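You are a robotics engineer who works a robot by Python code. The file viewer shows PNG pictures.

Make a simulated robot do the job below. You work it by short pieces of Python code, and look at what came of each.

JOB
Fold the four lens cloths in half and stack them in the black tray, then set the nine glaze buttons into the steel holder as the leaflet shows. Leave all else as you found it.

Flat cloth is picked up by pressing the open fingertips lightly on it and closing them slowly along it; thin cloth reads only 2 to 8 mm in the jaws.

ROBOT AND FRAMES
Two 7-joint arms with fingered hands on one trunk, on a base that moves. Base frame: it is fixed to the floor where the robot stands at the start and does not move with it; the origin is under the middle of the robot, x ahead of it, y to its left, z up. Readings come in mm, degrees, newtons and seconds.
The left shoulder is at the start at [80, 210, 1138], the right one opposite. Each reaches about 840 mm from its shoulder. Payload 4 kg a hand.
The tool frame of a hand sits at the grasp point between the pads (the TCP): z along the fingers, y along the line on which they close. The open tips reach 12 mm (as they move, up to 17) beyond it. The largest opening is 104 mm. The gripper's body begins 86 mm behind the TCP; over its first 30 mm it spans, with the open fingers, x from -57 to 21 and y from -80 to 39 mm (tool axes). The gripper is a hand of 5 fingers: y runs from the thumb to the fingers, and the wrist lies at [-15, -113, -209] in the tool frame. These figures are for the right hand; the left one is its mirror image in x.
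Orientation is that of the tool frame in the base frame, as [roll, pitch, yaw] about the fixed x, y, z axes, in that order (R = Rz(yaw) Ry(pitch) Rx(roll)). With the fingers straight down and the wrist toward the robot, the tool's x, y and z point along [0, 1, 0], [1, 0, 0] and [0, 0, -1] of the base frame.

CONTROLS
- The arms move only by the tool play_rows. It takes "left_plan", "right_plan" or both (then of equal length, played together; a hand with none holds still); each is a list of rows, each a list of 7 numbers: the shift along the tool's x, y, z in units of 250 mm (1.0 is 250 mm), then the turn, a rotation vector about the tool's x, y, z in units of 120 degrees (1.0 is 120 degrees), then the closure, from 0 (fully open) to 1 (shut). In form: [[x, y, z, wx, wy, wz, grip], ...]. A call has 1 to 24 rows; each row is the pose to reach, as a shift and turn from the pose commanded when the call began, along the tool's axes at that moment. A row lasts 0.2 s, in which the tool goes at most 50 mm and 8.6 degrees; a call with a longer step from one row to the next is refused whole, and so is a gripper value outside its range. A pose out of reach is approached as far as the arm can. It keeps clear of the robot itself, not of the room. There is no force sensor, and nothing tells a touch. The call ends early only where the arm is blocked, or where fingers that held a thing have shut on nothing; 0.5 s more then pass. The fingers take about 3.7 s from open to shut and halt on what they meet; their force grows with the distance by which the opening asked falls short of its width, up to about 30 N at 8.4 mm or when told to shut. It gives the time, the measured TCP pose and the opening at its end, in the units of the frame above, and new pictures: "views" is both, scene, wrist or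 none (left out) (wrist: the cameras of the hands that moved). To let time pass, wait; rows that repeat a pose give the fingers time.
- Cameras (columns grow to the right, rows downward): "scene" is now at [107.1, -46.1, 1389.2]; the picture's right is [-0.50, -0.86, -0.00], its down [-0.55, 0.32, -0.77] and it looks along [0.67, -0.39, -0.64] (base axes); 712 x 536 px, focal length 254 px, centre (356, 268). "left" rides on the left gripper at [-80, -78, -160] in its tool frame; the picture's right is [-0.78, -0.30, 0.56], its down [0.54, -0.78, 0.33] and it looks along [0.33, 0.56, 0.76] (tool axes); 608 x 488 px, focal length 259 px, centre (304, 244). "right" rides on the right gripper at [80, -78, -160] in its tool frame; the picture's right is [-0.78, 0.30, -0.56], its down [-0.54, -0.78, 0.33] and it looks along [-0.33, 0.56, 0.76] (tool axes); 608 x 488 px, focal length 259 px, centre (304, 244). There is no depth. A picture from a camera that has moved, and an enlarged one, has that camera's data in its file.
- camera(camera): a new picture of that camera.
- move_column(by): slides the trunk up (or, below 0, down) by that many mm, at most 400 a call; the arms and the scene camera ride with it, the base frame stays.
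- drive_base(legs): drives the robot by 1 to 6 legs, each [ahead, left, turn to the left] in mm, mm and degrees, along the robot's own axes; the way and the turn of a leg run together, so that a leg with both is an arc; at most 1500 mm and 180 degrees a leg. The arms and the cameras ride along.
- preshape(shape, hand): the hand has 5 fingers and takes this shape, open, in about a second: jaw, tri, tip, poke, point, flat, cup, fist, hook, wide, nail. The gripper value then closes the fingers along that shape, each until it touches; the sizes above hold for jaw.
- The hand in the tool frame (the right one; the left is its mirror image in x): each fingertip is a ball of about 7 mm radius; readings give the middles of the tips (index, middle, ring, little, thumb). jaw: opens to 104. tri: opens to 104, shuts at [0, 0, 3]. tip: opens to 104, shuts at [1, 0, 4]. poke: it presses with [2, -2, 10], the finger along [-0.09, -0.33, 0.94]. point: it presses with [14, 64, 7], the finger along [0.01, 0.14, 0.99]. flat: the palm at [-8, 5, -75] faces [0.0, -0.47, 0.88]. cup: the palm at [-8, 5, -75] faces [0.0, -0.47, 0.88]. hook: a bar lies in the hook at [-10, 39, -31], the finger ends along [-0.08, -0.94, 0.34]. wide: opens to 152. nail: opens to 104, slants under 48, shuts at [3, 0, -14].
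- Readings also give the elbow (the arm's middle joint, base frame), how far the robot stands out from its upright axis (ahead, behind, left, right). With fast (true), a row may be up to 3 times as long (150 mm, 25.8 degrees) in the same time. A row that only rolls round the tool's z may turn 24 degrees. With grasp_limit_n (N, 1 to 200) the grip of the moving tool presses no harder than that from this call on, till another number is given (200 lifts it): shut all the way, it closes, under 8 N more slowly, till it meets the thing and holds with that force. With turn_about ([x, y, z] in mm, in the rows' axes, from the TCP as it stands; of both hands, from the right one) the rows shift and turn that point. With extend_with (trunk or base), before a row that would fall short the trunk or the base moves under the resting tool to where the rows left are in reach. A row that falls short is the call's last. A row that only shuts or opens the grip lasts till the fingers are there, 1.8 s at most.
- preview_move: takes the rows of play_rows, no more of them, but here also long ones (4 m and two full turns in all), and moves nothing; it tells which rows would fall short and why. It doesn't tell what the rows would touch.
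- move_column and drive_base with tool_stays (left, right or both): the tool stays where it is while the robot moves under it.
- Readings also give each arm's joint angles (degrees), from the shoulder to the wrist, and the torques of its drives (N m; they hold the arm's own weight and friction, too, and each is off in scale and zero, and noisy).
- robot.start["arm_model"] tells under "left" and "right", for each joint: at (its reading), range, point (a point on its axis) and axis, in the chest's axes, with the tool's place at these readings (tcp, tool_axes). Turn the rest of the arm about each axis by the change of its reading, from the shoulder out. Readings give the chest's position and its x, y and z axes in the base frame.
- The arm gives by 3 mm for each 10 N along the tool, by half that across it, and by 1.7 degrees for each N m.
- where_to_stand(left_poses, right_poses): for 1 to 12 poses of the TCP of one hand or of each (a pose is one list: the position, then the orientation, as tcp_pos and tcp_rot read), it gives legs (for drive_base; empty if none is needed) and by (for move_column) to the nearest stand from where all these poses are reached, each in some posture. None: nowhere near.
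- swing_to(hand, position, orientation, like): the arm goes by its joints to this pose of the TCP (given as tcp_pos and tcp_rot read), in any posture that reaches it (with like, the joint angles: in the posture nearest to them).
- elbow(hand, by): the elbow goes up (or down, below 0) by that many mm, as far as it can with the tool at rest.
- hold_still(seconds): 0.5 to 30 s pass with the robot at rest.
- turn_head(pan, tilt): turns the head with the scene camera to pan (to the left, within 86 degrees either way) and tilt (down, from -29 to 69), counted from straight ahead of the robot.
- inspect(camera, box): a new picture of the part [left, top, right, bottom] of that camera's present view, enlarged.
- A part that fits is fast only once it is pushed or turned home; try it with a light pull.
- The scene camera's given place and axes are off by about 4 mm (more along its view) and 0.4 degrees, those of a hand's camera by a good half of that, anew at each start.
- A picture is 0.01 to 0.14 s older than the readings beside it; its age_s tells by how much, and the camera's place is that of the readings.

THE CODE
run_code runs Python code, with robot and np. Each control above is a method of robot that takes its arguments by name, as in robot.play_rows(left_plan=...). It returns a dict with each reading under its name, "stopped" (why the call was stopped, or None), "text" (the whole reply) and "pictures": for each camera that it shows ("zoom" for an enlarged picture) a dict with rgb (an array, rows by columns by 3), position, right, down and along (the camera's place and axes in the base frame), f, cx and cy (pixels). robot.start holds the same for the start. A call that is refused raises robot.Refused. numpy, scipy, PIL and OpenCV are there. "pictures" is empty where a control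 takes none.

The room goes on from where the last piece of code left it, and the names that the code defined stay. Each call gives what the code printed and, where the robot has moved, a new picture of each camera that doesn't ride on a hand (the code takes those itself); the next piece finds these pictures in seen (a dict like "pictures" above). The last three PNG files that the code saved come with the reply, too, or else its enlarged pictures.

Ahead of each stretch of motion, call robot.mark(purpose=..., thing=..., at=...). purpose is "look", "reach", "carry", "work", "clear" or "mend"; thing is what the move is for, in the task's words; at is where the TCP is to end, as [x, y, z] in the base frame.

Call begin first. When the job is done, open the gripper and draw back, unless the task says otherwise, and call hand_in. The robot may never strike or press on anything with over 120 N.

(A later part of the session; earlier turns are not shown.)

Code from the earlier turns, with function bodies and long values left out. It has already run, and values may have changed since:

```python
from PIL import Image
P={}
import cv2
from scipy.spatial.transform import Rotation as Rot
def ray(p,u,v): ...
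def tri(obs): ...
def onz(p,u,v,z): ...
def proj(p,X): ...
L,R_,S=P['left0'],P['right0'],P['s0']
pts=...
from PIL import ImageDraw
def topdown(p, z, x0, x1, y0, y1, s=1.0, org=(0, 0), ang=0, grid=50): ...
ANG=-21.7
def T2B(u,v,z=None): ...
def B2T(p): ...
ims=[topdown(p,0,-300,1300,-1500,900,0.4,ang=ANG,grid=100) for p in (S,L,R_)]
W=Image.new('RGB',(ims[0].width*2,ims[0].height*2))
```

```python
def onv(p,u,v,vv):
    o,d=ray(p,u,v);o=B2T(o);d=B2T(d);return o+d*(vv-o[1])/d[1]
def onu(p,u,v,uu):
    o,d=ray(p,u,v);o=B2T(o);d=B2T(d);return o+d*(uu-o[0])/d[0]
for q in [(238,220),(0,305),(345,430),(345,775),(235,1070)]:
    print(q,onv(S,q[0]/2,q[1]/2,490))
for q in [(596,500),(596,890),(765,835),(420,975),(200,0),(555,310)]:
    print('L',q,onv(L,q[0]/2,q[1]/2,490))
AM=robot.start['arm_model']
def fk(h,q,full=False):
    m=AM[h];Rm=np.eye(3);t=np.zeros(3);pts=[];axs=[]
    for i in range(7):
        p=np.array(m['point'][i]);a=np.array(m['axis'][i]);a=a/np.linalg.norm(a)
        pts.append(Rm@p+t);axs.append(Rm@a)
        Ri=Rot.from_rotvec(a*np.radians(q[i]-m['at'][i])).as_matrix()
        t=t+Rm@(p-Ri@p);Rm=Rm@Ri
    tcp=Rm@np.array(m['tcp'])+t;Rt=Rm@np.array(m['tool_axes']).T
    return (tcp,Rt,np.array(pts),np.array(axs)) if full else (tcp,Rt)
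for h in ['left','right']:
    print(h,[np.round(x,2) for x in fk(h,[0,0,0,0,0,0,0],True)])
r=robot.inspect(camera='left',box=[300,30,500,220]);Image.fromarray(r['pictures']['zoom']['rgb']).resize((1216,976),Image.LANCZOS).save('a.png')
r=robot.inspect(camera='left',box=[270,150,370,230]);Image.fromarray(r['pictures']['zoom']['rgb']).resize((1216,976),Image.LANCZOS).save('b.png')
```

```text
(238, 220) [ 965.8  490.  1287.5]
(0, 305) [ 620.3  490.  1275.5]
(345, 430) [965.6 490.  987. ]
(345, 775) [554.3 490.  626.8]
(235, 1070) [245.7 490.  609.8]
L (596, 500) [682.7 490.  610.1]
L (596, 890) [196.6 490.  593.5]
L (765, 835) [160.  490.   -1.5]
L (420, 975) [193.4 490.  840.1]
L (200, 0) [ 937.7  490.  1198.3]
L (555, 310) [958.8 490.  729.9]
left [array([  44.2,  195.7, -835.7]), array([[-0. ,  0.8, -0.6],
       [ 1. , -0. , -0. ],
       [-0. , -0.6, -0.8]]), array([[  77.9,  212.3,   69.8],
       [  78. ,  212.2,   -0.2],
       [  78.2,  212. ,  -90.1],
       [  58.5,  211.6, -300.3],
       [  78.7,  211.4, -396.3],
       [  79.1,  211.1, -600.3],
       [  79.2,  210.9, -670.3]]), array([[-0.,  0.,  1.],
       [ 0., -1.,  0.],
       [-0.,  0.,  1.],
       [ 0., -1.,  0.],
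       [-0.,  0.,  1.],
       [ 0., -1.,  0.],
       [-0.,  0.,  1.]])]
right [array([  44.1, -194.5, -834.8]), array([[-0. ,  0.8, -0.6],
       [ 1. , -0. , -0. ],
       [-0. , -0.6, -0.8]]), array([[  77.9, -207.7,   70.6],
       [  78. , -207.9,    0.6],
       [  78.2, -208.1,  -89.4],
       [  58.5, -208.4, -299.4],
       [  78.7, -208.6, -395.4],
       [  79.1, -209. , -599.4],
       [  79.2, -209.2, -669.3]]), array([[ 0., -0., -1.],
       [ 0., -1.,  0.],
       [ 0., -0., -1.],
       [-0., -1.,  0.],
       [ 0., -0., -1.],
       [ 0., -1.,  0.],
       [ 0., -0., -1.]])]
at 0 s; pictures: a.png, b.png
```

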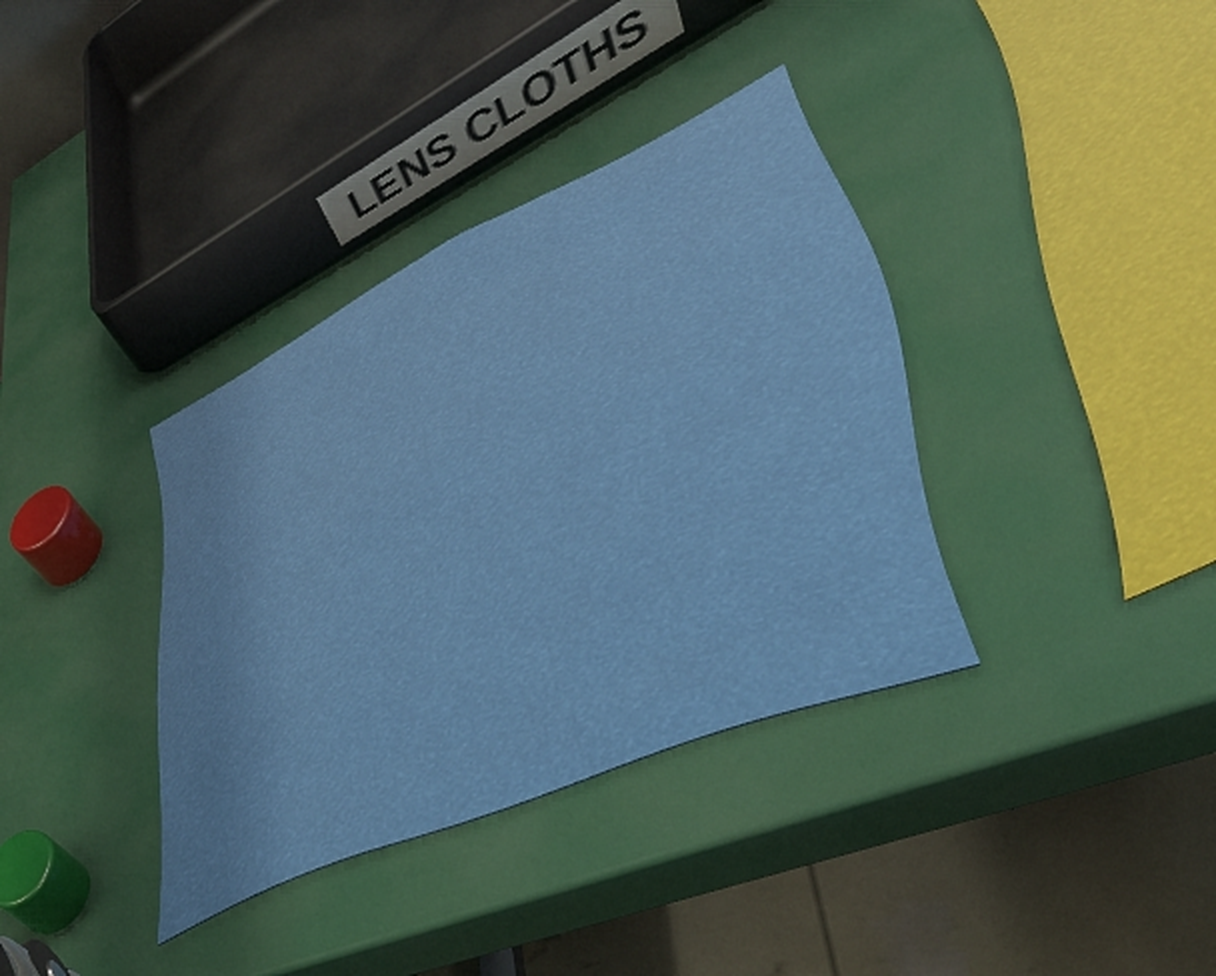

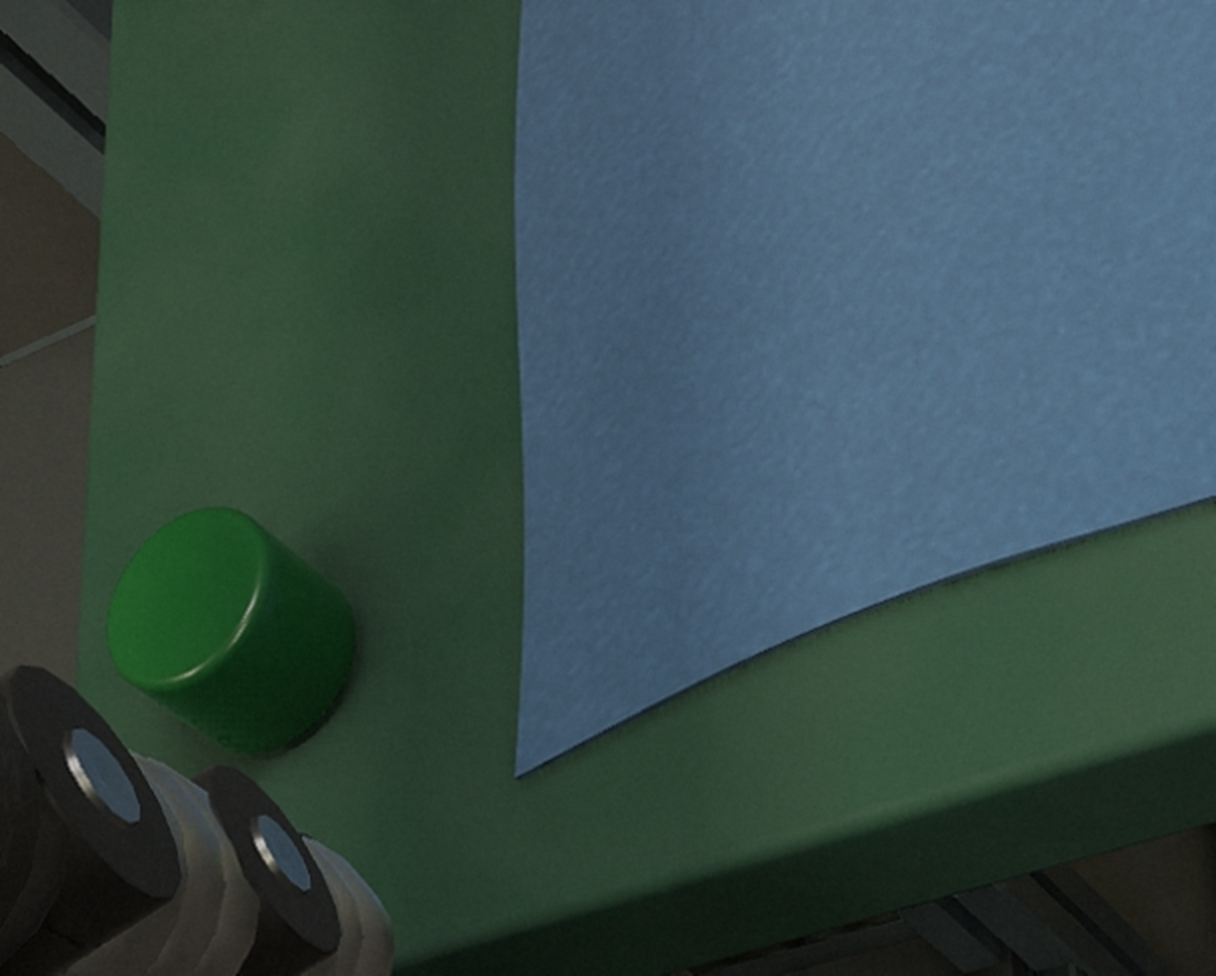

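```python
from scipy.optimize import least_squares
def Rz(a): return Rot.from_euler('z',a,degrees=True).as_matrix()
def Ry(a): return Rot.from_euler('y',a,degrees=True).as_matrix()
def Rx(a): return Rot.from_euler('x',a,degrees=True).as_matrix()
RD=np.array([[0,1,0],[1,0,0],[0,0,-1]],float).T
def toolR(yaw=0,tilt=0,roll=0):
    # in T frame; tilt>0: fingers point away from the robot
    return Rz(yaw)@Ry(-tilt)@Rx(roll)@RD
def ik(h,p,Rt,q0,w=0.02,qpref=None):
    lo,hi=np.array(AM[h]['range']).T
    qp=np.array(q0 if qpref is None else qpref,float)
    def f(q):
        t,Rm=fk(h,q)
        return np.r_[t-p,np.degrees(Rot.from_matrix(Rm@Rt.T).as_rotvec())*3,w*(q-qp)]
    s=least_squares(f,np.clip(q0,lo+.1,hi-.1),bounds=(lo,hi))
    return s.x,np.linalg.norm(s.fun[:6])
def scan(h,pT,Rt,st):
    p=np.array(pT,float)-np.array(st,float)
    out=[]
    for q3 in [-120,-90,-60,-30,0,30,60,90,120]:
        best=None
        for q1 in [-60,0,60]:
            lo,hi=np.array(AM[h]['range']).T
            def f(q):
                t,Rm=fk(h,q)
                return np.r_[t-p,np.degrees(Rot.from_matrix(Rm@Rt.T).as_rotvec())*3,q[2]-q3]
            s=least_squares(f,[q1,40,q3,90,0,-60,0],bounds=(lo,hi),max_nfev=40)
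            if s.cost<1:
                best=s.x;break
        if best is not None:
            e=fk(h,best,True)[2][3]+np.array(st)
            print('   ',np.round(best),'elbow',np.round(e))
st=(350,20,1220)
for h,p in [('left',(765,272,860)),('right',(765,52,860)),('left',(1070,250,865)),('right',(1070,30,865))]:
    print(h,p);scan(h,p,toolR(),st)
```

```text
left (765, 272, 860)
    [  76.   75. -120.  118.   26.  -53.   67.] elbow [ 480.  520. 1150.]
    [ 76.  -5. -60. 118.   7. -80. -17.] elbow [404. 202. 922.]
    [ 45.  -3. -30. 118.   8. -80. -14.] elbow [400. 217. 921.]
    [ 14.  -2.   0. 118.   8. -80. -13.] elbow [398. 224. 921.]
    [-17.  -3.  30. 118.   9. -80. -11.] elbow [396. 231. 921.]
    [-49.  -5.  60. 118.  10. -79.  -9.] elbow [393. 246. 921.]
    [-49.  75. 120. 118. -22. -69. -91.] elbow [ 608.    1. 1152.]
right (765, 52, 860)
    [   2.   86. -120.  101.   42.  -74.  117.] elbow [ 727. -218. 1209.]
    [ 13.  47. -90. 101.  11. -93.  81.] elbow [ 639. -259. 1018.]
    [  2.  23. -60. 101. -11. -93.  57.] elbow [ 538. -210.  942.]
    [-20.  16. -30. 101. -20. -90.  46.] elbow [ 493. -176.  927.]
    [-45.  14.   0. 101. -25. -87.  40.] elbow [ 466. -150.  925.]
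    [-71.  16.  30. 101. -30. -84.  34.] elbow [ 441. -124.  927.]
    [-93.  23.  60. 101. -38. -78.  25.] elbow [406. -79. 941.]
    [-104.   47.   90.  101.  -52.  -61.    7.] elbow [ 356.   21. 1017.]
    [-93.  86. 120. 101. -63. -26. -24.] elbow [ 395.  111. 1208.]
left (1070, 250, 865)
    [  22.   84. -120.   40.   91.  -32.   29.] elbow [ 700.  359. 1200.]
    [ 25.  73. -90.  40.  64. -43.  25.] elbow [ 681.  370. 1135.]
    [ 22.  63. -60.  40.  41. -51.  16.] elbow [ 667.  345. 1076.]
    [ 14.  57. -30.  40.  21. -56.   6.] elbow [ 660.  299. 1040.]
    [  4.  54.   0.  40.   2. -58.  -4.] elbow [ 660.  246. 1029.]
    [ -7.  57.  30.  40. -16. -57. -15.] elbow [ 666.  194. 1041.]
    [-15.  63.  60.  40. -36. -53. -25.] elbow [ 679.  149. 1077.]
    [-17.  73.  90.  40. -59. -45. -35.] elbow [ 697.  127. 1135.]
    [-15.  84. 120.  40. -85. -34. -40.] elbow [ 714.  140. 1200.]
right (1070, 30, 865)
    [ -12.   80. -120.   19.   89.  -41.   46.] elbow [ 722. -141. 1180.]
    [-11.  75. -90.  19.  60. -46.  44.] elbow [ 717. -152. 1145.]
    [-12.  70. -60.  19.  33. -50.  39.] elbow [ 705. -145. 1111.]
    [-16.  67. -30.  19.   8. -51.  33.] elbow [ 690. -123. 1088.]
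    [-21.  66.  -0.  19. -16. -51.  27.] elbow [ 676.  -93. 1080.]
    [-26.  67.  30.  19. -40. -49.  22.] elbow [ 666.  -61. 1088.]
    [-30.  70.  60.  19. -66. -45.  18.] elbow [ 662.  -35. 1111.]
    [-31.  75.  90.  19. -95. -40.  17.] elbow [ 666.  -21. 1144.]
    [ -30.   80.  120.   19. -128.  -35.   20.] elbow [ 678.  -26. 1179.]
at 0 s; pictures: none, as the robot has not moved
```

```python
LOG=[]
state={'r':robot.start}
RTB=Rz(ANG)   # T -> base
def upd(r):
    state['r']=r;LOG.append({k:v for k,v in r.items() if k not in('pictures','text')});return r
def pose(h,r=None):
    r=r or state['r']
    return B2T(r[h+'_tcp_pos']), RTB.T@Rot.from_euler('xyz',r[h+'_tcp_rot'],degrees=True).as_matrix()
def baseT(r=None):
    r=r or state['r'];x,y,a=r['robot x, y, heading'];p=B2T([x,y]);return np.array([p[0],p[1],a-ANG])
def leg_to(u,v,hd=0):
    b=baseT();d=Rz(-b[2])[:2,:2]@(np.array([u,v])-b[:2]);th=np.radians(hd-b[2])
    if abs(th)>1e-4:
        V=np.array([[np.sin(th),-(1-np.cos(th))],[1-np.cos(th),np.sin(th)]])/th;d=np.linalg.solve(V,d)
    return [float(d[0]),float(d[1]),float(hd-b[2])]
def show(r=None):
    r=r or state['r']
    print('t',r['time_s'],'stopped',r['stopped'],'base',baseT(r),'chest z',r['chest position'][2])
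    for h in ['left','right']:
        p,Rm=pose(h,r)
        print(h,p,'rot',np.degrees(Rot.from_matrix(Rm@RD.T).as_rotvec()),'gap',r[h+'_finger_gap'],'elbow',B2T(r[h+'_elbow']),'q',r[h+'_joint angles'])
        print('    tips',r[h+'_fingertips'],'tq',r[h+'_joint torques'])
def mark(purpose,thing,pT): robot.mark(purpose=purpose,thing=thing,at=[float(x) for x in T2B(*pT)])
mark('reach','blue lens cloth',(765,272,862))
upd(robot.move_column(by=100))
lg=leg_to(385,50);print(lg)
r=upd(robot.drive_base(legs=[lg]));show();print(r['text'])
```

```text
[389.76641307497704, -21.64463328926819, -21.599999999999998]
t 8.7 stopped stopped in leg 1: the robot was blocked (the scanner: something stands in the base's way); the commanded pose is now the measured one base [342.1  52.6   2.4] chest z 1237.3
left [ 809.5   66.8 1143.5] rot [0.2 0.1 2.3] gap 103.6 elbow [ 566.8   57.7 1082. ] q [-54.2, 62.3, 22.7, 100.0, -47.0, -115.3, -0.4]
    tips [[-6.2, 57.8, 3.0], [10.8, 58.5, 4.5], [27.8, 59.2, -0.1], [43.5, 57.7, -18.2], [0.1, -58.7, 1.8]] tq [0.26, 15.66, -2.13, 2.87, 0.09, 0.94, 0.09]
right [ 672.9 -406.6 1156.5] rot [0.2 0.1 2.1] gap 103.8 elbow [ 421.5 -421.  1099. ] q [92.0, 65.9, -28.9, 106.9, 77.9, -115.4, -5.7]
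    tips [[5.2, 57.6, 2.0], [-10.8, 59.2, 3.7], [-27.6, 59.1, -0.3], [-43.1, 57.3, -19.2], [-0.1, -58.5, 1.5]] tq [0.09, 9.22, 1.73, 1.11, 0.19, 0.67, -0.18]
time_s: 8.7
left_tcp_pos: [776.8, -237.2, 1143.5]
left_tcp_rot: [-179.9, -0.2, 70.6]
left_finger_gap: 103.6
left_shape: jaw
left_fingertips: [[-6.2, 57.8, 3.0], [10.8, 58.5, 4.5], [27.8, 59.2, -0.1], [43.5, 57.7, -18.2], [0.1, -58.7, 1.8]]
left_joint angles: [-54.2, 62.3, 22.7, 100.0, -47.0, -115.3, -0.4]
left_joint torques: [0.26, 15.66, -2.13, 2.87, 0.09, 0.94, 0.09]
left_elbow: [548.0, -156.0, 1082.0]
right_tcp_pos: [474.9, -626.6, 1156.5]
right_tcp_rot: [-179.9, -0.2, 70.4]
right_finger_gap: 103.8
right_shape: jaw
right_fingertips: [[5.2, 57.6, 2.0], [-10.8, 59.2, 3.7], [-27.6, 59.1, -0.3], [-43.1, 57.3, -19.2], [-0.1, -58.5, 1.5]]
right_joint angles: [92.0, 65.9, -28.9, 106.9, 77.9, -115.4, -5.7]
right_joint torques: [0.09, 9.22, 1.73, 1.11, 0.19, 0.67, -0.18]
right_elbow: [236.0, -547.0, 1099.0]
trunk travel left (down, up): [-612.0, 228.0]
robot x, y, heading: [337.3, -77.6, -19.3]
stands out: [540.0, 270.0, 300.0, 540.0]
chest position: [338.9, -81.0, 1237.3]
chest axes: [[0.9427, -0.3336, -0.0017], [0.3336, 0.9427, 0.0019], [0.001, -0.0024, 1.0]]
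head pan, tilt: [-30.2, 39.4]
stopped in leg 1: the robot was blocked (the scanner: something stands in the base's way); the commanded pose is now the measured one
at 9 s; pictures: scene
```

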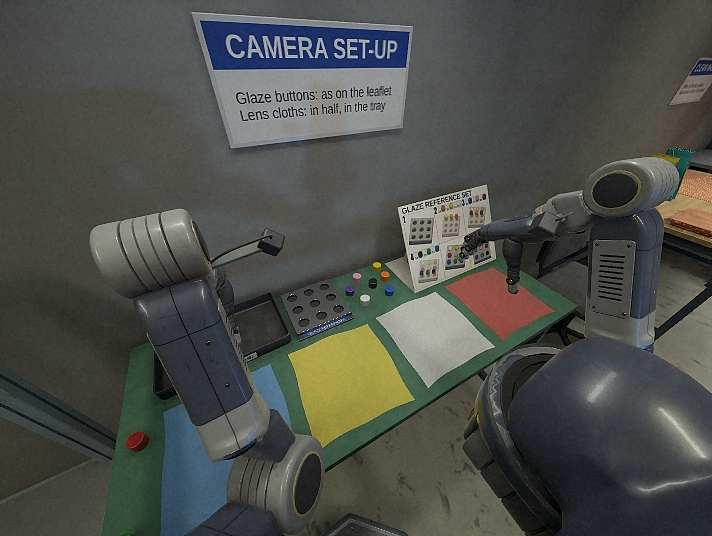

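```python
SZ={'scene':(712,536),'left':(608,488),'right':(608,488)}
def hires(cam,k=3,box=None):
    W,H=SZ[cam]
    base=robot.camera(camera=cam)['pictures'][cam]
    x0,y0,x1,y1=box or (0,0,W,H)
    out=dict(base);out['f']=base['f']*k;out['cx']=(base['cx']-x0)*k;out['cy']=(base['cy']-y0)*k
    ow,oh=int((x1-x0)*k),int((y1-y0)*k)
    acc=np.zeros((oh,ow,3),np.float32);wt=np.zeros((oh,ow,1),np.float32)
    tw,th=W/k,H/k
    nx=int(np.ceil((x1-x0)/(tw-3)));ny=int(np.ceil((y1-y0)/(th-3)))
    xs=np.linspace(x0,x1-tw,nx) if nx>1 else [min(max((x0+x1-tw)/2,0),W-tw)]
    ys=np.linspace(y0,y1-th,ny) if ny>1 else [min(max((y0+y1-th)/2,0),H-th)]
    for a in xs:
        for b in ys:
            a=max(a,0);b=max(b,0)
            z=robot.inspect(camera=cam,box=[int(a),int(b),int(min(W,a+tw+1)),int(min(H,b+th+1))])['pictures']['zoom']
            s=out['f']/z['f']
            M=np.array([[s,0,out['cx']-s*z['cx']+0.5*s-0.5],[0,s,out['cy']-s*z['cy']+0.5*s-0.5]])
            im=cv2.warpAffine(z['rgb'].astype(np.float32),M,(ow,oh),flags=cv2.INTER_LINEAR)
            m=cv2.warpAffine(np.ones(z['rgb'].shape[:2],np.float32),M,(ow,oh),flags=cv2.INTER_LINEAR)[...,None]
            acc+=im;wt+=m
    out['rgb']=np.clip(acc/np.maximum(wt,1e-3),0,255).astype(np.uint8)
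    out['cam']=cam;out['r']=state['r']
    return out
def sv(p,name,s=1,g=1.0):
    a=p['rgb'] if isinstance(p,dict) else p
    if g!=1: a=(255*(a/255.)**g).astype(np.uint8)
    I=Image.fromarray(a)
    if s!=1: I=I.resize((int(I.width*s),int(I.height*s)),Image.LANCZOS)
    I.save(name)
import time
t=time.time()
P['s1']=hires('scene',3,(90,170,600,536));P['l1']=hires('left',2.5);P['r1']=hires('right',2.5)
print(time.time()-t)
sv(P['s1'],'a.png');sv(P['l1'],'b.png');sv(P['r1'],'c.png')
```

```text
31.1946542263031
at 9 s; pictures: a.png, b.png, c.png
```

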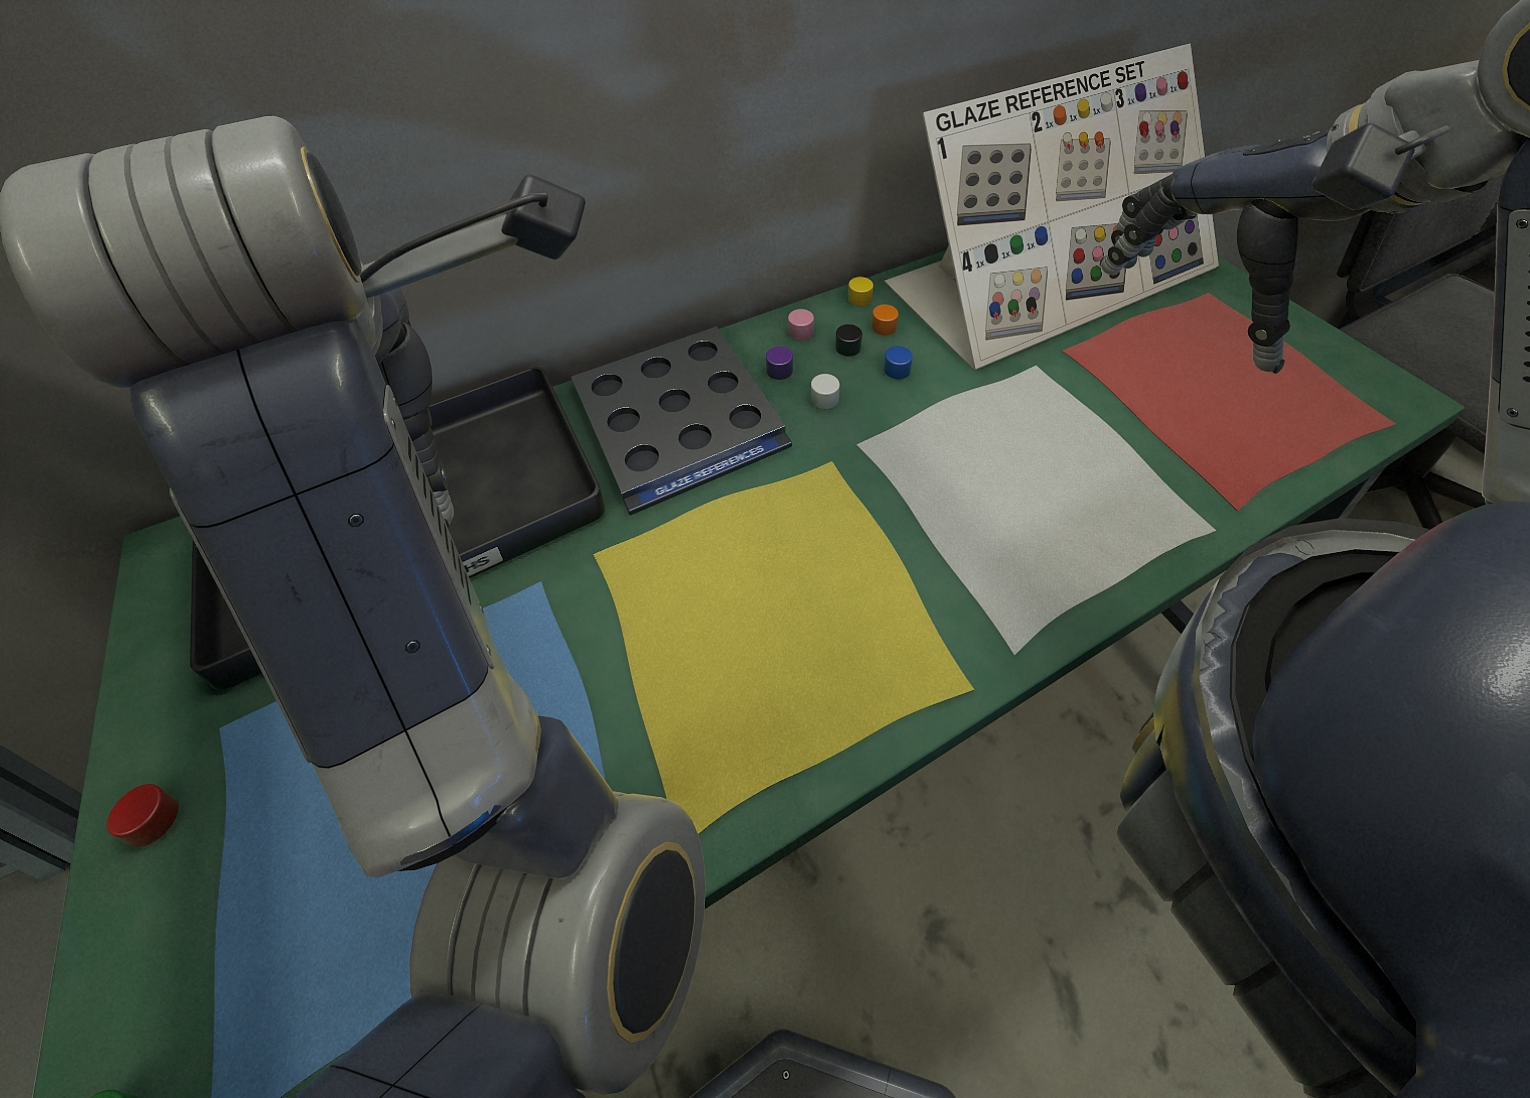

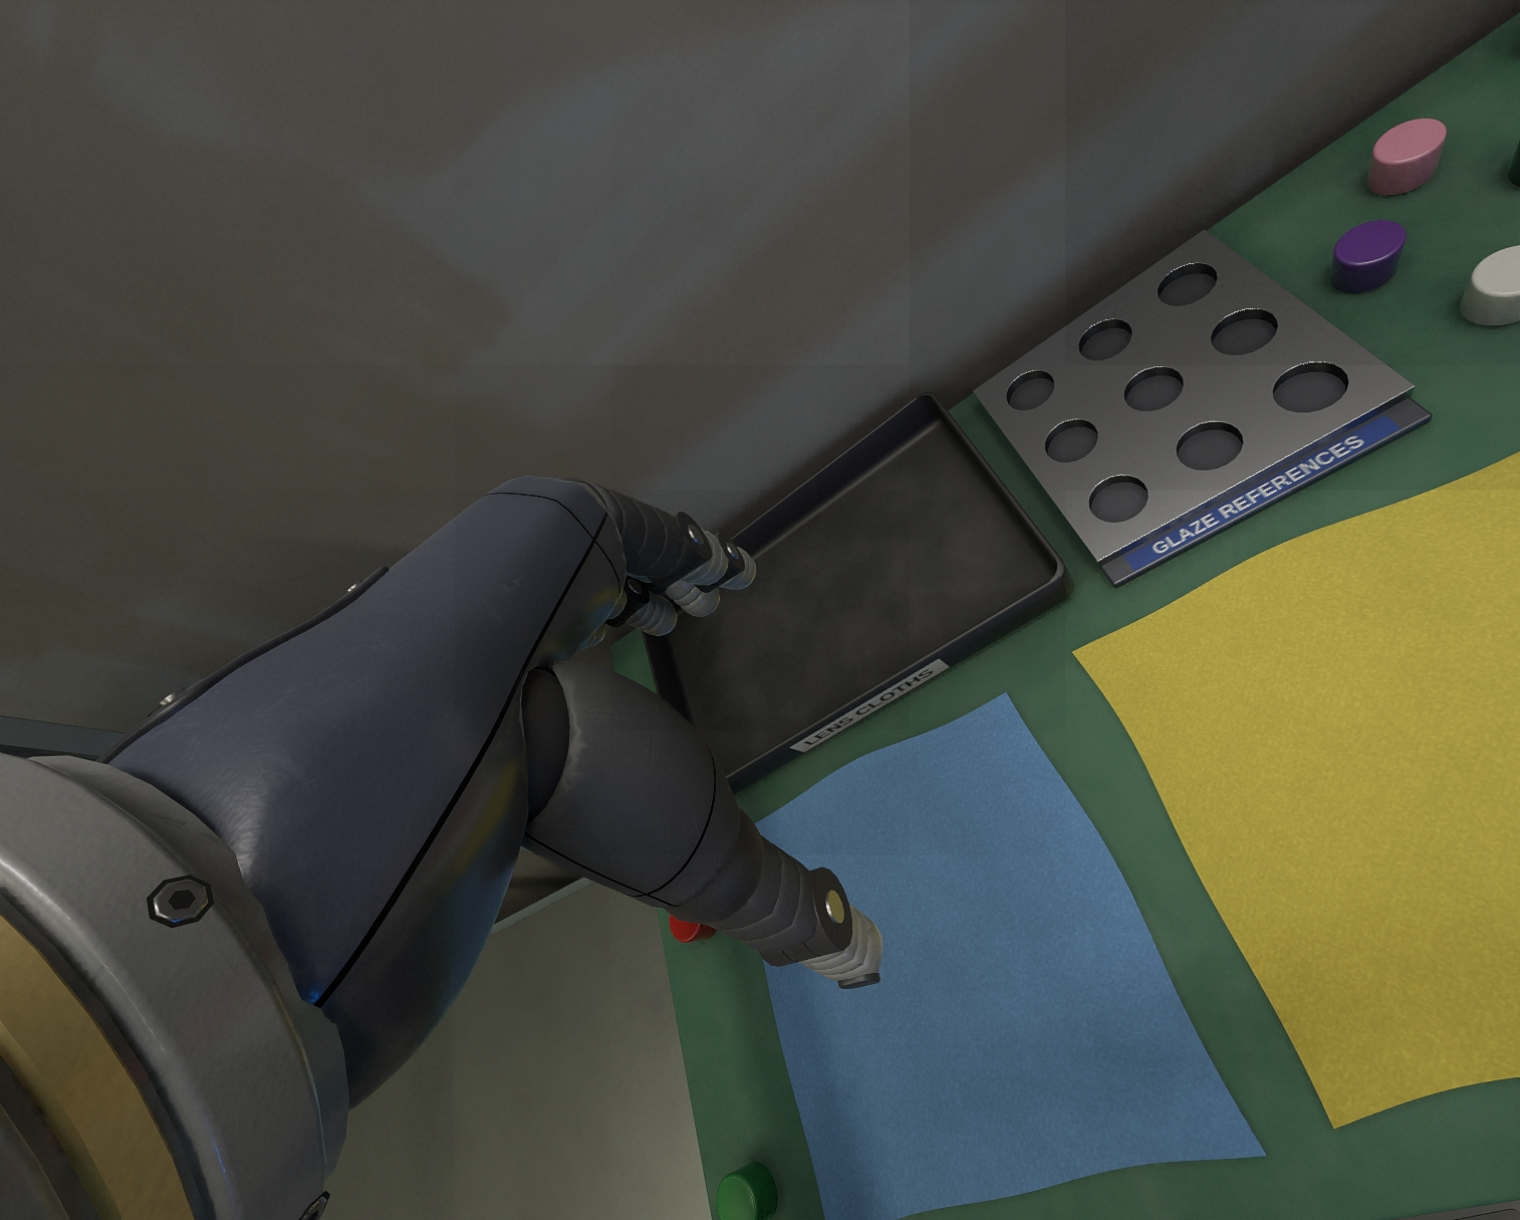

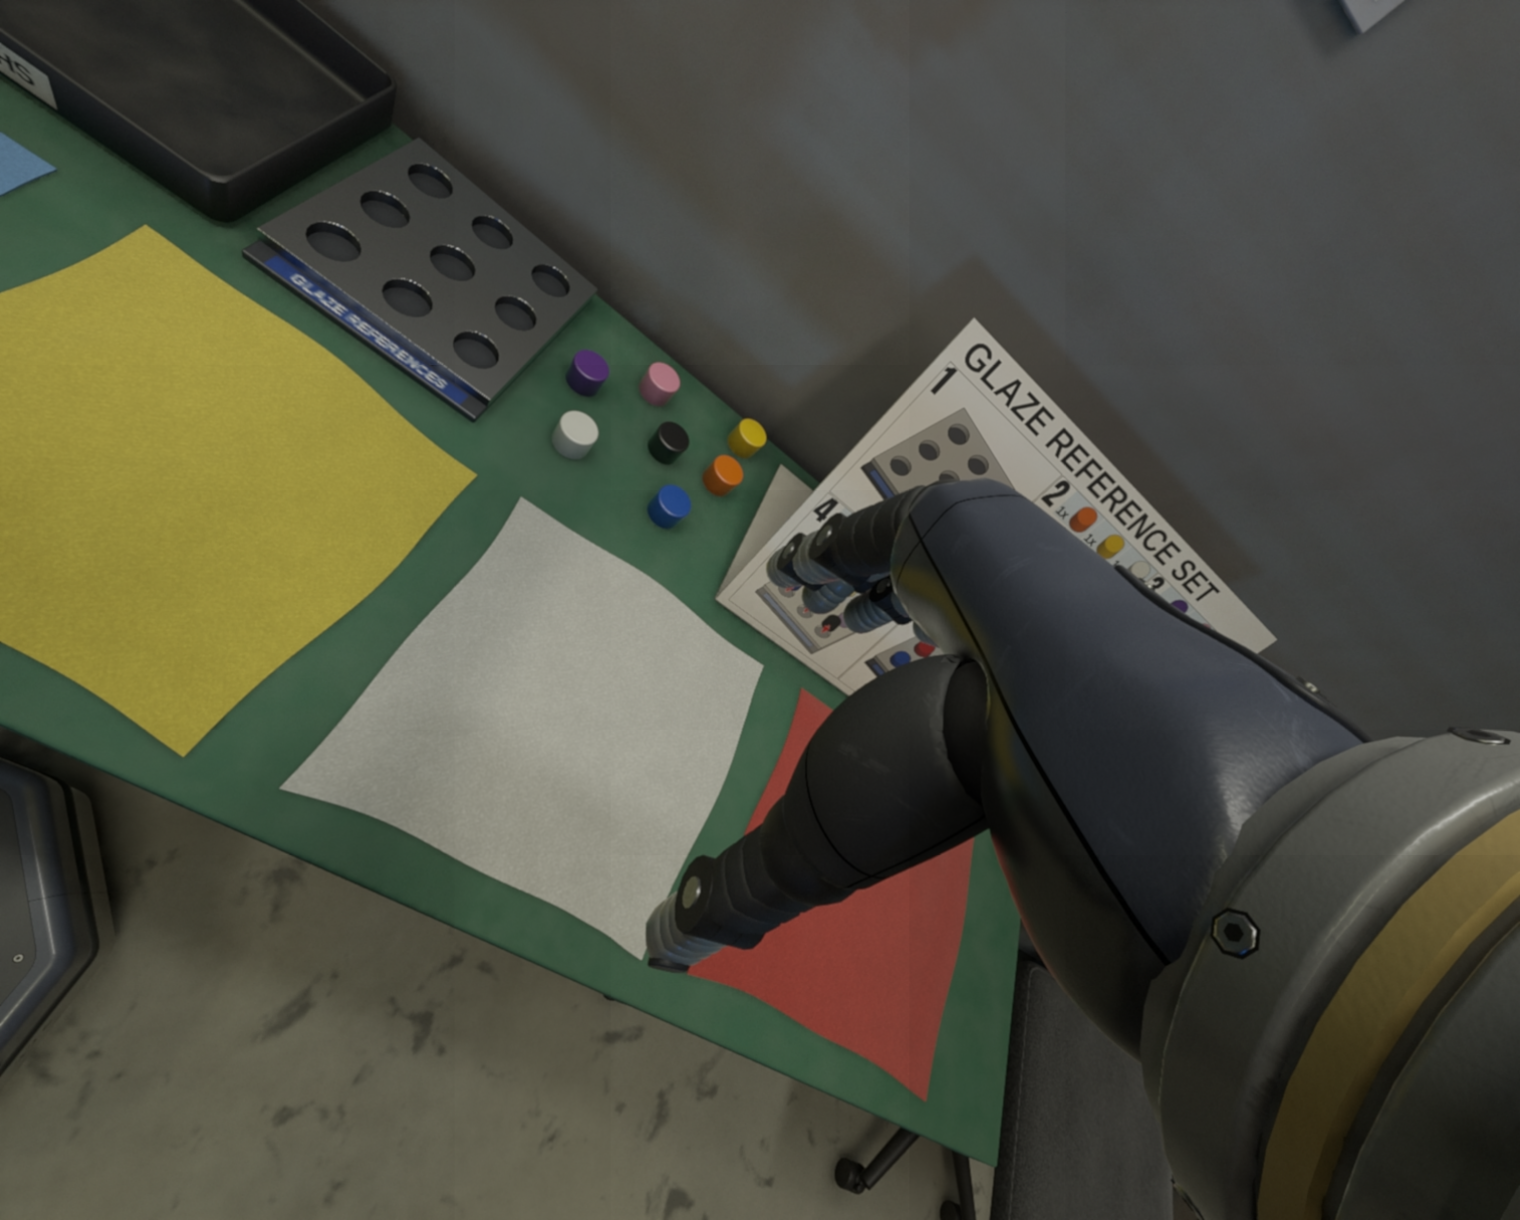

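```python
P['s0']['cam']='scene';P['left0']['cam']='left';P['right0']['cam']='right'
STAND={'s0':0,'left0':0,'right0':0,'s1':1,'l1':1,'r1':1}
OBS=[]
def add(view,d,div=1,sig=1.0):
    for k,(u,v) in d.items(): OBS.append((view,k,u/div,v/div,sig))
add('s1',dict(yFL=(594,554),yFR=(833,462),yNR=(974,689),bFR=(541,582),bFL=(220,728),wFL=(857,444),wFR=(1036,366),wNL=(1015,655),wNR=(1216,530),rFL=(1063,351),rFR=(1210,293),rNL=(1238,510),rNR=(1395,424),
 h00=(606,384),h01=(655,367),h02=(703,350),h10=(623,419),h11=(674,400),h12=(723,382),h20=(641,457),h21=(694,436),h22=(745,416),lTL=(924,112),lTR=(1191,44),lBL=(976,368),tNR=(1464,408)))
add('l1',dict(yFL=(1072,652),yNL=(1334,1129),bFR=(1006,692),bNR=(1266,1156),h00=(1030,390),h01=(1105,339),h02=(1187,284),h10=(1071,441),h11=(1153,388),h12=(1244,331),h20=(1118,498),h21=(1209,445),h22=(1310,387)))
add('r1',dict(bFR=(57,169),yFL=(146,225),yFR=(477,475),yNR=(184,757),wFL=(521,497),wFR=(764,665),wNL=(279,788),wNR=(642,960),rFL=(802,688),rNR=(927,1102),tNR=(996,1166),
 h00=(430,180),h01=(492,231),h02=(550,280),h10=(385,208),h11=(452,262),h12=(515,313),h20=(333,241),h21=(407,297),h22=(476,350),lTL=(974,317),lTR=(1277,640),lBL=(716,598)))
add('s0',dict(bNR=(629,602),bFR=(626,502),yNL=(652,597),yFL=(650,497),yNR=(819,585),yFR=(784,489),wNL=(849,578),wFL=(802,486),rNR=(1161,545),lTL=(882,308),lTR=(1084,299)),2,0.7)
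add('left0',dict(bNR=(944,318),bFR=(869,86),yNL=(1002,293),yFL=(934,45),bFL=(622,227),bNL=(626,425)),2,0.6)
add('right0',dict(bNR=(311,156),bFR=(518,126),yNL=(342,188),yFL=(550,164),yNR=(524,436),yFR=(675,349),wNL=(563,476),wFL=(696,368),rNR=(901,905),lTL=(1046,314),rNL=(756,714)),2,0.7)
CAL={c:np.zeros(6) for c in SZ}
def camM(p): 
    M=np.array([p['right'],p['down'],p['along']],float).T
    U,_,Vt=np.linalg.svd(M);return U@Vt
def corr(p,cal=None,dv=None,ds=None):
    # returns picture dict in the T frame with mounting errors corrected
    c=CAL[p['cam']] if cal is None else cal
    if dv is not None: c=c+dv
    M=RTB.T@camM(p);o=B2T(p['position'])+M@c[:3];M=M@Rot.from_rotvec(np.radians(c[3:])).as_matrix()
    if ds is not None:
        Rs=Rz(ds[2]);o=Rs@(o-[340,0,0])+[340+ds[0],ds[1],0];M=Rs@M
    q=dict(p);q['position']=o;q['right'],q['down'],q['along']=M.T;return q
def ba(flat,sstand=(2,2,.2),verbose=True,extra=None):
    views=sorted({o[0] for o in OBS});names=sorted({o[1] for o in OBS});cams=list(SZ)
    stands=sorted(set(STAND[v] for v in views))
    X0=[]
    for n in names:
        ob=[(corr(P[v]),u,w) for v,k,u,w,s in OBS if k==n]
        X0.append(tri(ob)[0] if len(ob)>1 else onz(*ob[0],850))
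    nv,ns=len(views),len(stands)
    x0=np.r_[np.concatenate([CAL[c] for c in cams]),np.zeros(6*nv+3*ns),850,875,np.ravel(X0)]
    byv={v:[o for o in OBS if o[0]==v] for v in views}
    def un(x): return x[:18].reshape(3,6),x[18:18+6*nv].reshape(nv,6),x[18+6*nv:18+6*nv+3*ns].reshape(ns,3),x[18+6*nv+3*ns:20+6*nv+3*ns],x[20+6*nv+3*ns:].reshape(-1,3)
    def f(x,det=False):
        C,DV,DS,Z,X=un(x);res=[];D={}
        for i,v in enumerate(views):
            q=corr(P[v],C[cams.index(P[v]['cam'])],DV[i],DS[stands.index(STAND[v])])
            ob=byv[v];e=proj(q,X[[names.index(o[1]) for o in ob]])-np.array([o[2:4] for o in ob])
            D[v]=e;res.append((e/np.array([o[4] for o in ob])[:,None]).ravel())
        if det: return D
        res+= [C[0]/[3,3,5,.3,.3,.3],C[1]/[1.7,1.7,2.5,.18,.18,.18],C[2]/[1.7,1.7,2.5,.18,.18,.18],(DV/[.5,.5,.5,.07,.07,.07]).ravel()]
        res+= [DS[i]/(np.array(sstand) if s!=stands[-1] else np.array([.01,.01,.001])) for i,s in enumerate(stands)]
        res.append([(X[i,2]-Z[0])/0.5 for i,n in enumerate(names) if flat(n)])
        res.append([(X[i,2]-Z[1])/0.2 for i,n in enumerate(names) if n[0]=='h'])
        return np.concatenate(res)
    s=least_squares(f,x0,loss='soft_l1',f_scale=2)
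    C,DV,DS,Z,X=un(s.x)
    cov=np.linalg.pinv(s.jac.T@s.jac);sd=un(np.sqrt(np.diag(cov)))
    if verbose:
        np.set_printoptions(precision=2)
        print('cost',s.cost,'Z',Z,sd[3]);print(C);print(sd[0]);print('stands',stands,DS)
        for v,e in f(s.x,True).items(): print(v,'rms',np.sqrt((e**2).mean()).round(2),'max',np.abs(e).max().round(1),DV[views.index(v)])
        np.set_printoptions(precision=1)
    for i,c in enumerate(cams): CAL[c]=C[i].copy()
    return dict(zip(names,X)),Z
isflat=lambda n:n[0] in 'bywr' and n[1] in 'NF'
PT,Z=ba(isflat)
for k,v in PT.items(): print(k,v)
```

```text
cost 14.126311061763044 Z [855.18 872.59] [2.78 2.93]
[[-0.7  -1.02  1.83  0.2   0.34  0.08]
 [ 0.1   0.32  1.84 -0.01 -0.03  0.01]
 [ 0.53  0.51 -1.57  0.03 -0.12 -0.09]]
[[1.89 1.94 2.22 0.14 0.14 0.12]
 [1.47 1.39 1.98 0.12 0.15 0.12]
 [1.38 1.38 1.81 0.12 0.12 0.12]]
stands [0, 1] [[ 0.34 -0.06 -0.03]
 [-0.    0.    0.  ]]
l1 rms 0.27 max 0.5 [-0.02  0.06  0.14 -0.02 -0.02  0.01]
left0 rms 0.14 max 0.2 [ 0.03 -0.04 -0.07  0.02  0.01 -0.01]
r1 rms 0.33 max 0.8 [ 0.02  0.14 -0.11  0.01 -0.03 -0.  ]
right0 rms 0.35 max 1.0 [ 0.02 -0.09  0.05 -0.    0.01 -0.01]
s0 rms 0.36 max 1.2 [ 0.    0.05 -0.06 -0.01  0.01 -0.  ]
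s1 rms 0.32 max 0.8 [-0.02 -0.08  0.08  0.02  0.01  0.01]
bFL [878.9 286.8 855.2]
bFR [884.2  38.3 855.1]
bNL [629.4 283.1 855.2]
bNR [632.6  35.7 855.2]
h00 [1076.1  -84.5  872.6]
h01 [1076.4 -142.2  872.6]
h02 [1076.2 -200.2  872.6]
h10 [1018.   -84.7  872.6]
h11 [1018.5 -142.5  872.6]
h12 [1018.3 -200.5  872.6]
h20 [960.3 -85.  872.6]
h21 [ 960.6 -142.7  872.6]
h22 [ 960.5 -200.6  872.6]
lBL [ 908.7 -471.5  862.9]
lTL [1059.2 -472.2 1119.1]
lTR [1056.6 -888.1 1119.5]
rFL [ 888.  -587.8  855.2]
rFR [ 878.9 -837.6  855.2]
rNL [ 637.2 -578.9  855.1]
rNR [ 629.6 -825.6  855.2]
tNR [ 609.  -926.4  847.8]
wFL [ 883.2 -293.9  855.3]
wFR [ 884.5 -542.5  855.2]
wNL [ 631.3 -292.   855.3]
wNR [ 632.6 -540.6  855.2]
yFL [888.7 -10.9 855.1]
yFR [ 875.9 -259.8  855.2]
yNL [637.2   3.7 855.2]
yNR [ 625.4 -245.1  855.1]
at 9 s; pictures: none, as the robot has not moved
```

```python
def td(p,z,u0,u1,v0,v1,s=2,grid=50,g=1.0):
    q=corr(p)
    if g!=1: q['rgb']=(255*(q['rgb']/255.)**g).astype(np.uint8)
    return topdown(q,z,u0,u1,v0,v1,s,grid=grid)
def hcat(ims):
    W=Image.new('RGB',(sum(i.width for i in ims),max(i.height for i in ims)));x=0
    for i in ims: W.paste(i,(x,0));x+=i.width
    return W
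def vcat(ims):
    W=Image.new('RGB',(max(i.width for i in ims),sum(i.height for i in ims)));y=0
    for i in ims: W.paste(i,(0,y));y+=i.height
    return W
hcat([td(P[k],855,590,1150,-50,400,1.4) for k in ['left0','l1','s1']]).save('a.png')
# tray rim corners
for nm,ob in dict(FR=[('s1',538,371),('l1',927,397),('r1',392,84)],NR=[('s1',599,493),('l1',1065,575),('r1',218,180)]).items():
    print(nm,*tri([(corr(P[v]),a,b) for v,a,b in ob]))
vcat([hcat([td(P[k],888,890,1150,-60,380,1.6,g=0.6) for k in ['left0','l1']]),hcat([td(P[k],888,890,1150,-60,380,1.6,g=0.6) for k in ['s1','r1']])]).save('b.png')
```

```text
FR [1115.1  -21.6  889.5] [0.9, 0.2, 0.9]
NR [922.7 -32.6 893.2] [0.7, 1.3, 1.9]
at 9 s; pictures: a.png, b.png
```

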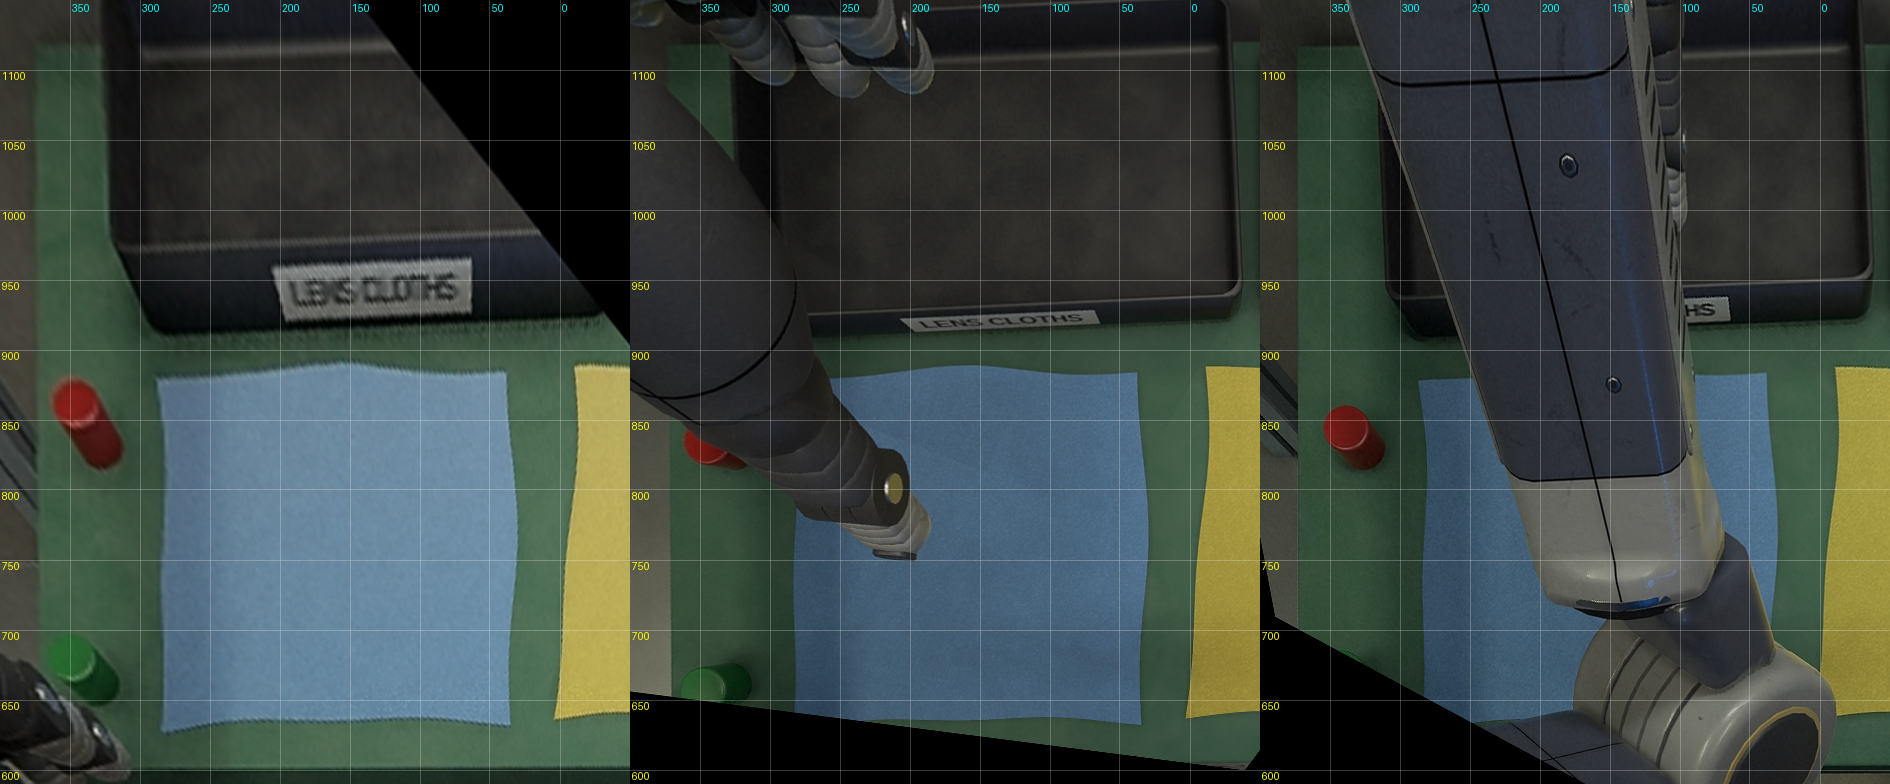

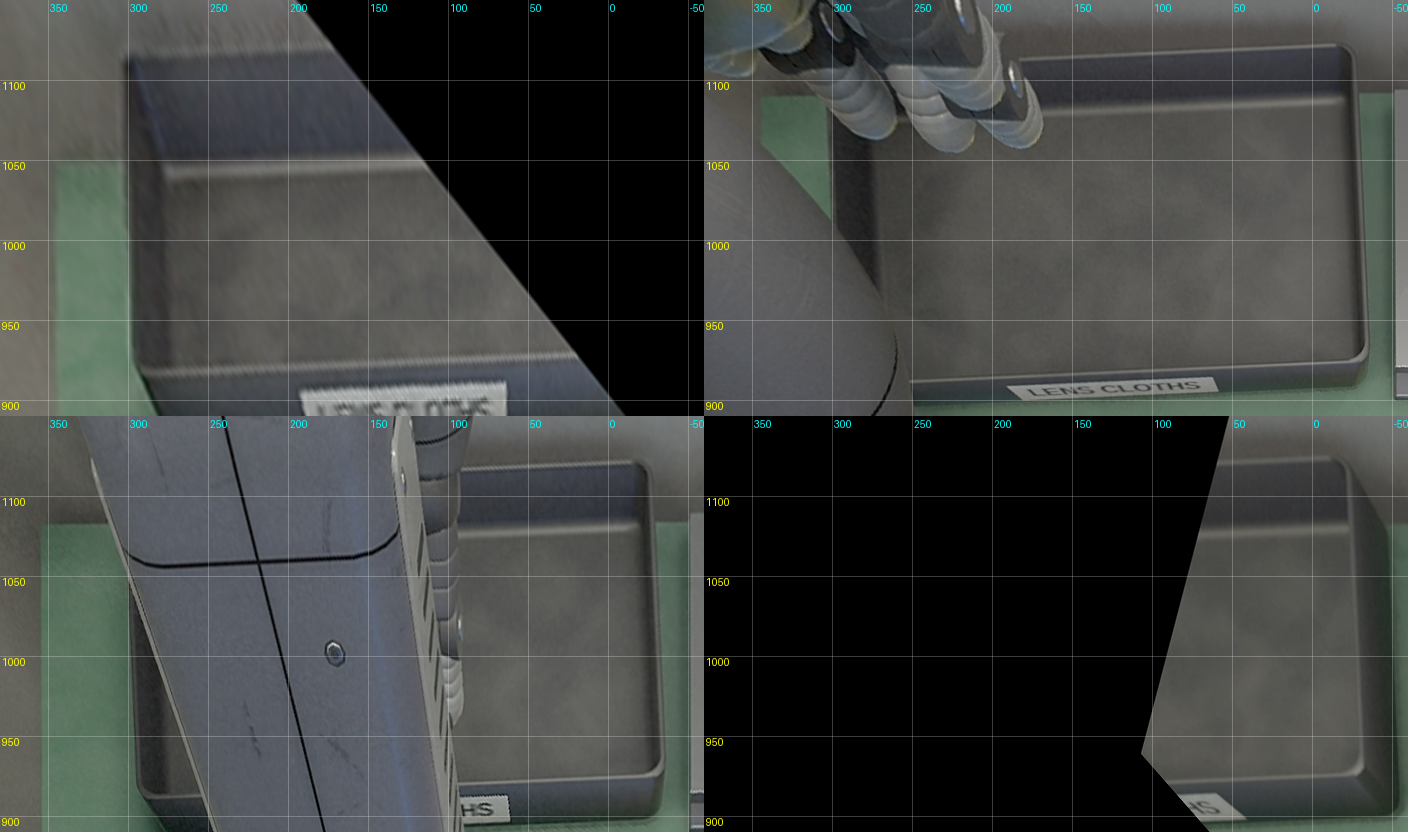

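```python
mark('reach','blue lens cloth',(757,265,866))
upd(robot.preshape(shape='tri',hand='left'));upd(robot.preshape(shape='tri',hand='right'));show()
```

```text
t 10.5 stopped None base [342.1  52.5   2.4] chest z 1237.3
left [ 809.5   66.8 1143.5] rot [0.2 0.1 2.3] gap 102.0 elbow [ 566.8   57.7 1082. ] q [-54.2, 62.3, 22.7, 100.0, -47.0, -115.3, -0.4]
    tips [[-9.4, 57.7, 3.0], [8.7, 58.9, 4.6], [25.5, -8.2, -54.8], [35.8, -8.3, -61.6], [-0.6, -59.7, 1.6]] tq [0.31, 15.67, -2.02, 2.83, 0.07, 0.92, 0.09]
right [ 672.9 -406.6 1156.6] rot [0.1 0.1 2.1] gap 102.1 elbow [ 421.5 -421.  1099. ] q [92.0, 65.9, -28.9, 106.9, 77.9, -115.4, -5.7]
    tips [[9.8, 57.8, 2.9], [-9.2, 59.4, 4.7], [-25.5, -8.9, -49.7], [-37.1, -9.2, -56.9], [-0.1, -58.5, 1.5]] tq [-0.07, 9.31, 1.57, 0.65, 0.25, 0.78, -0.19]
at 11 s; pictures: scene
```

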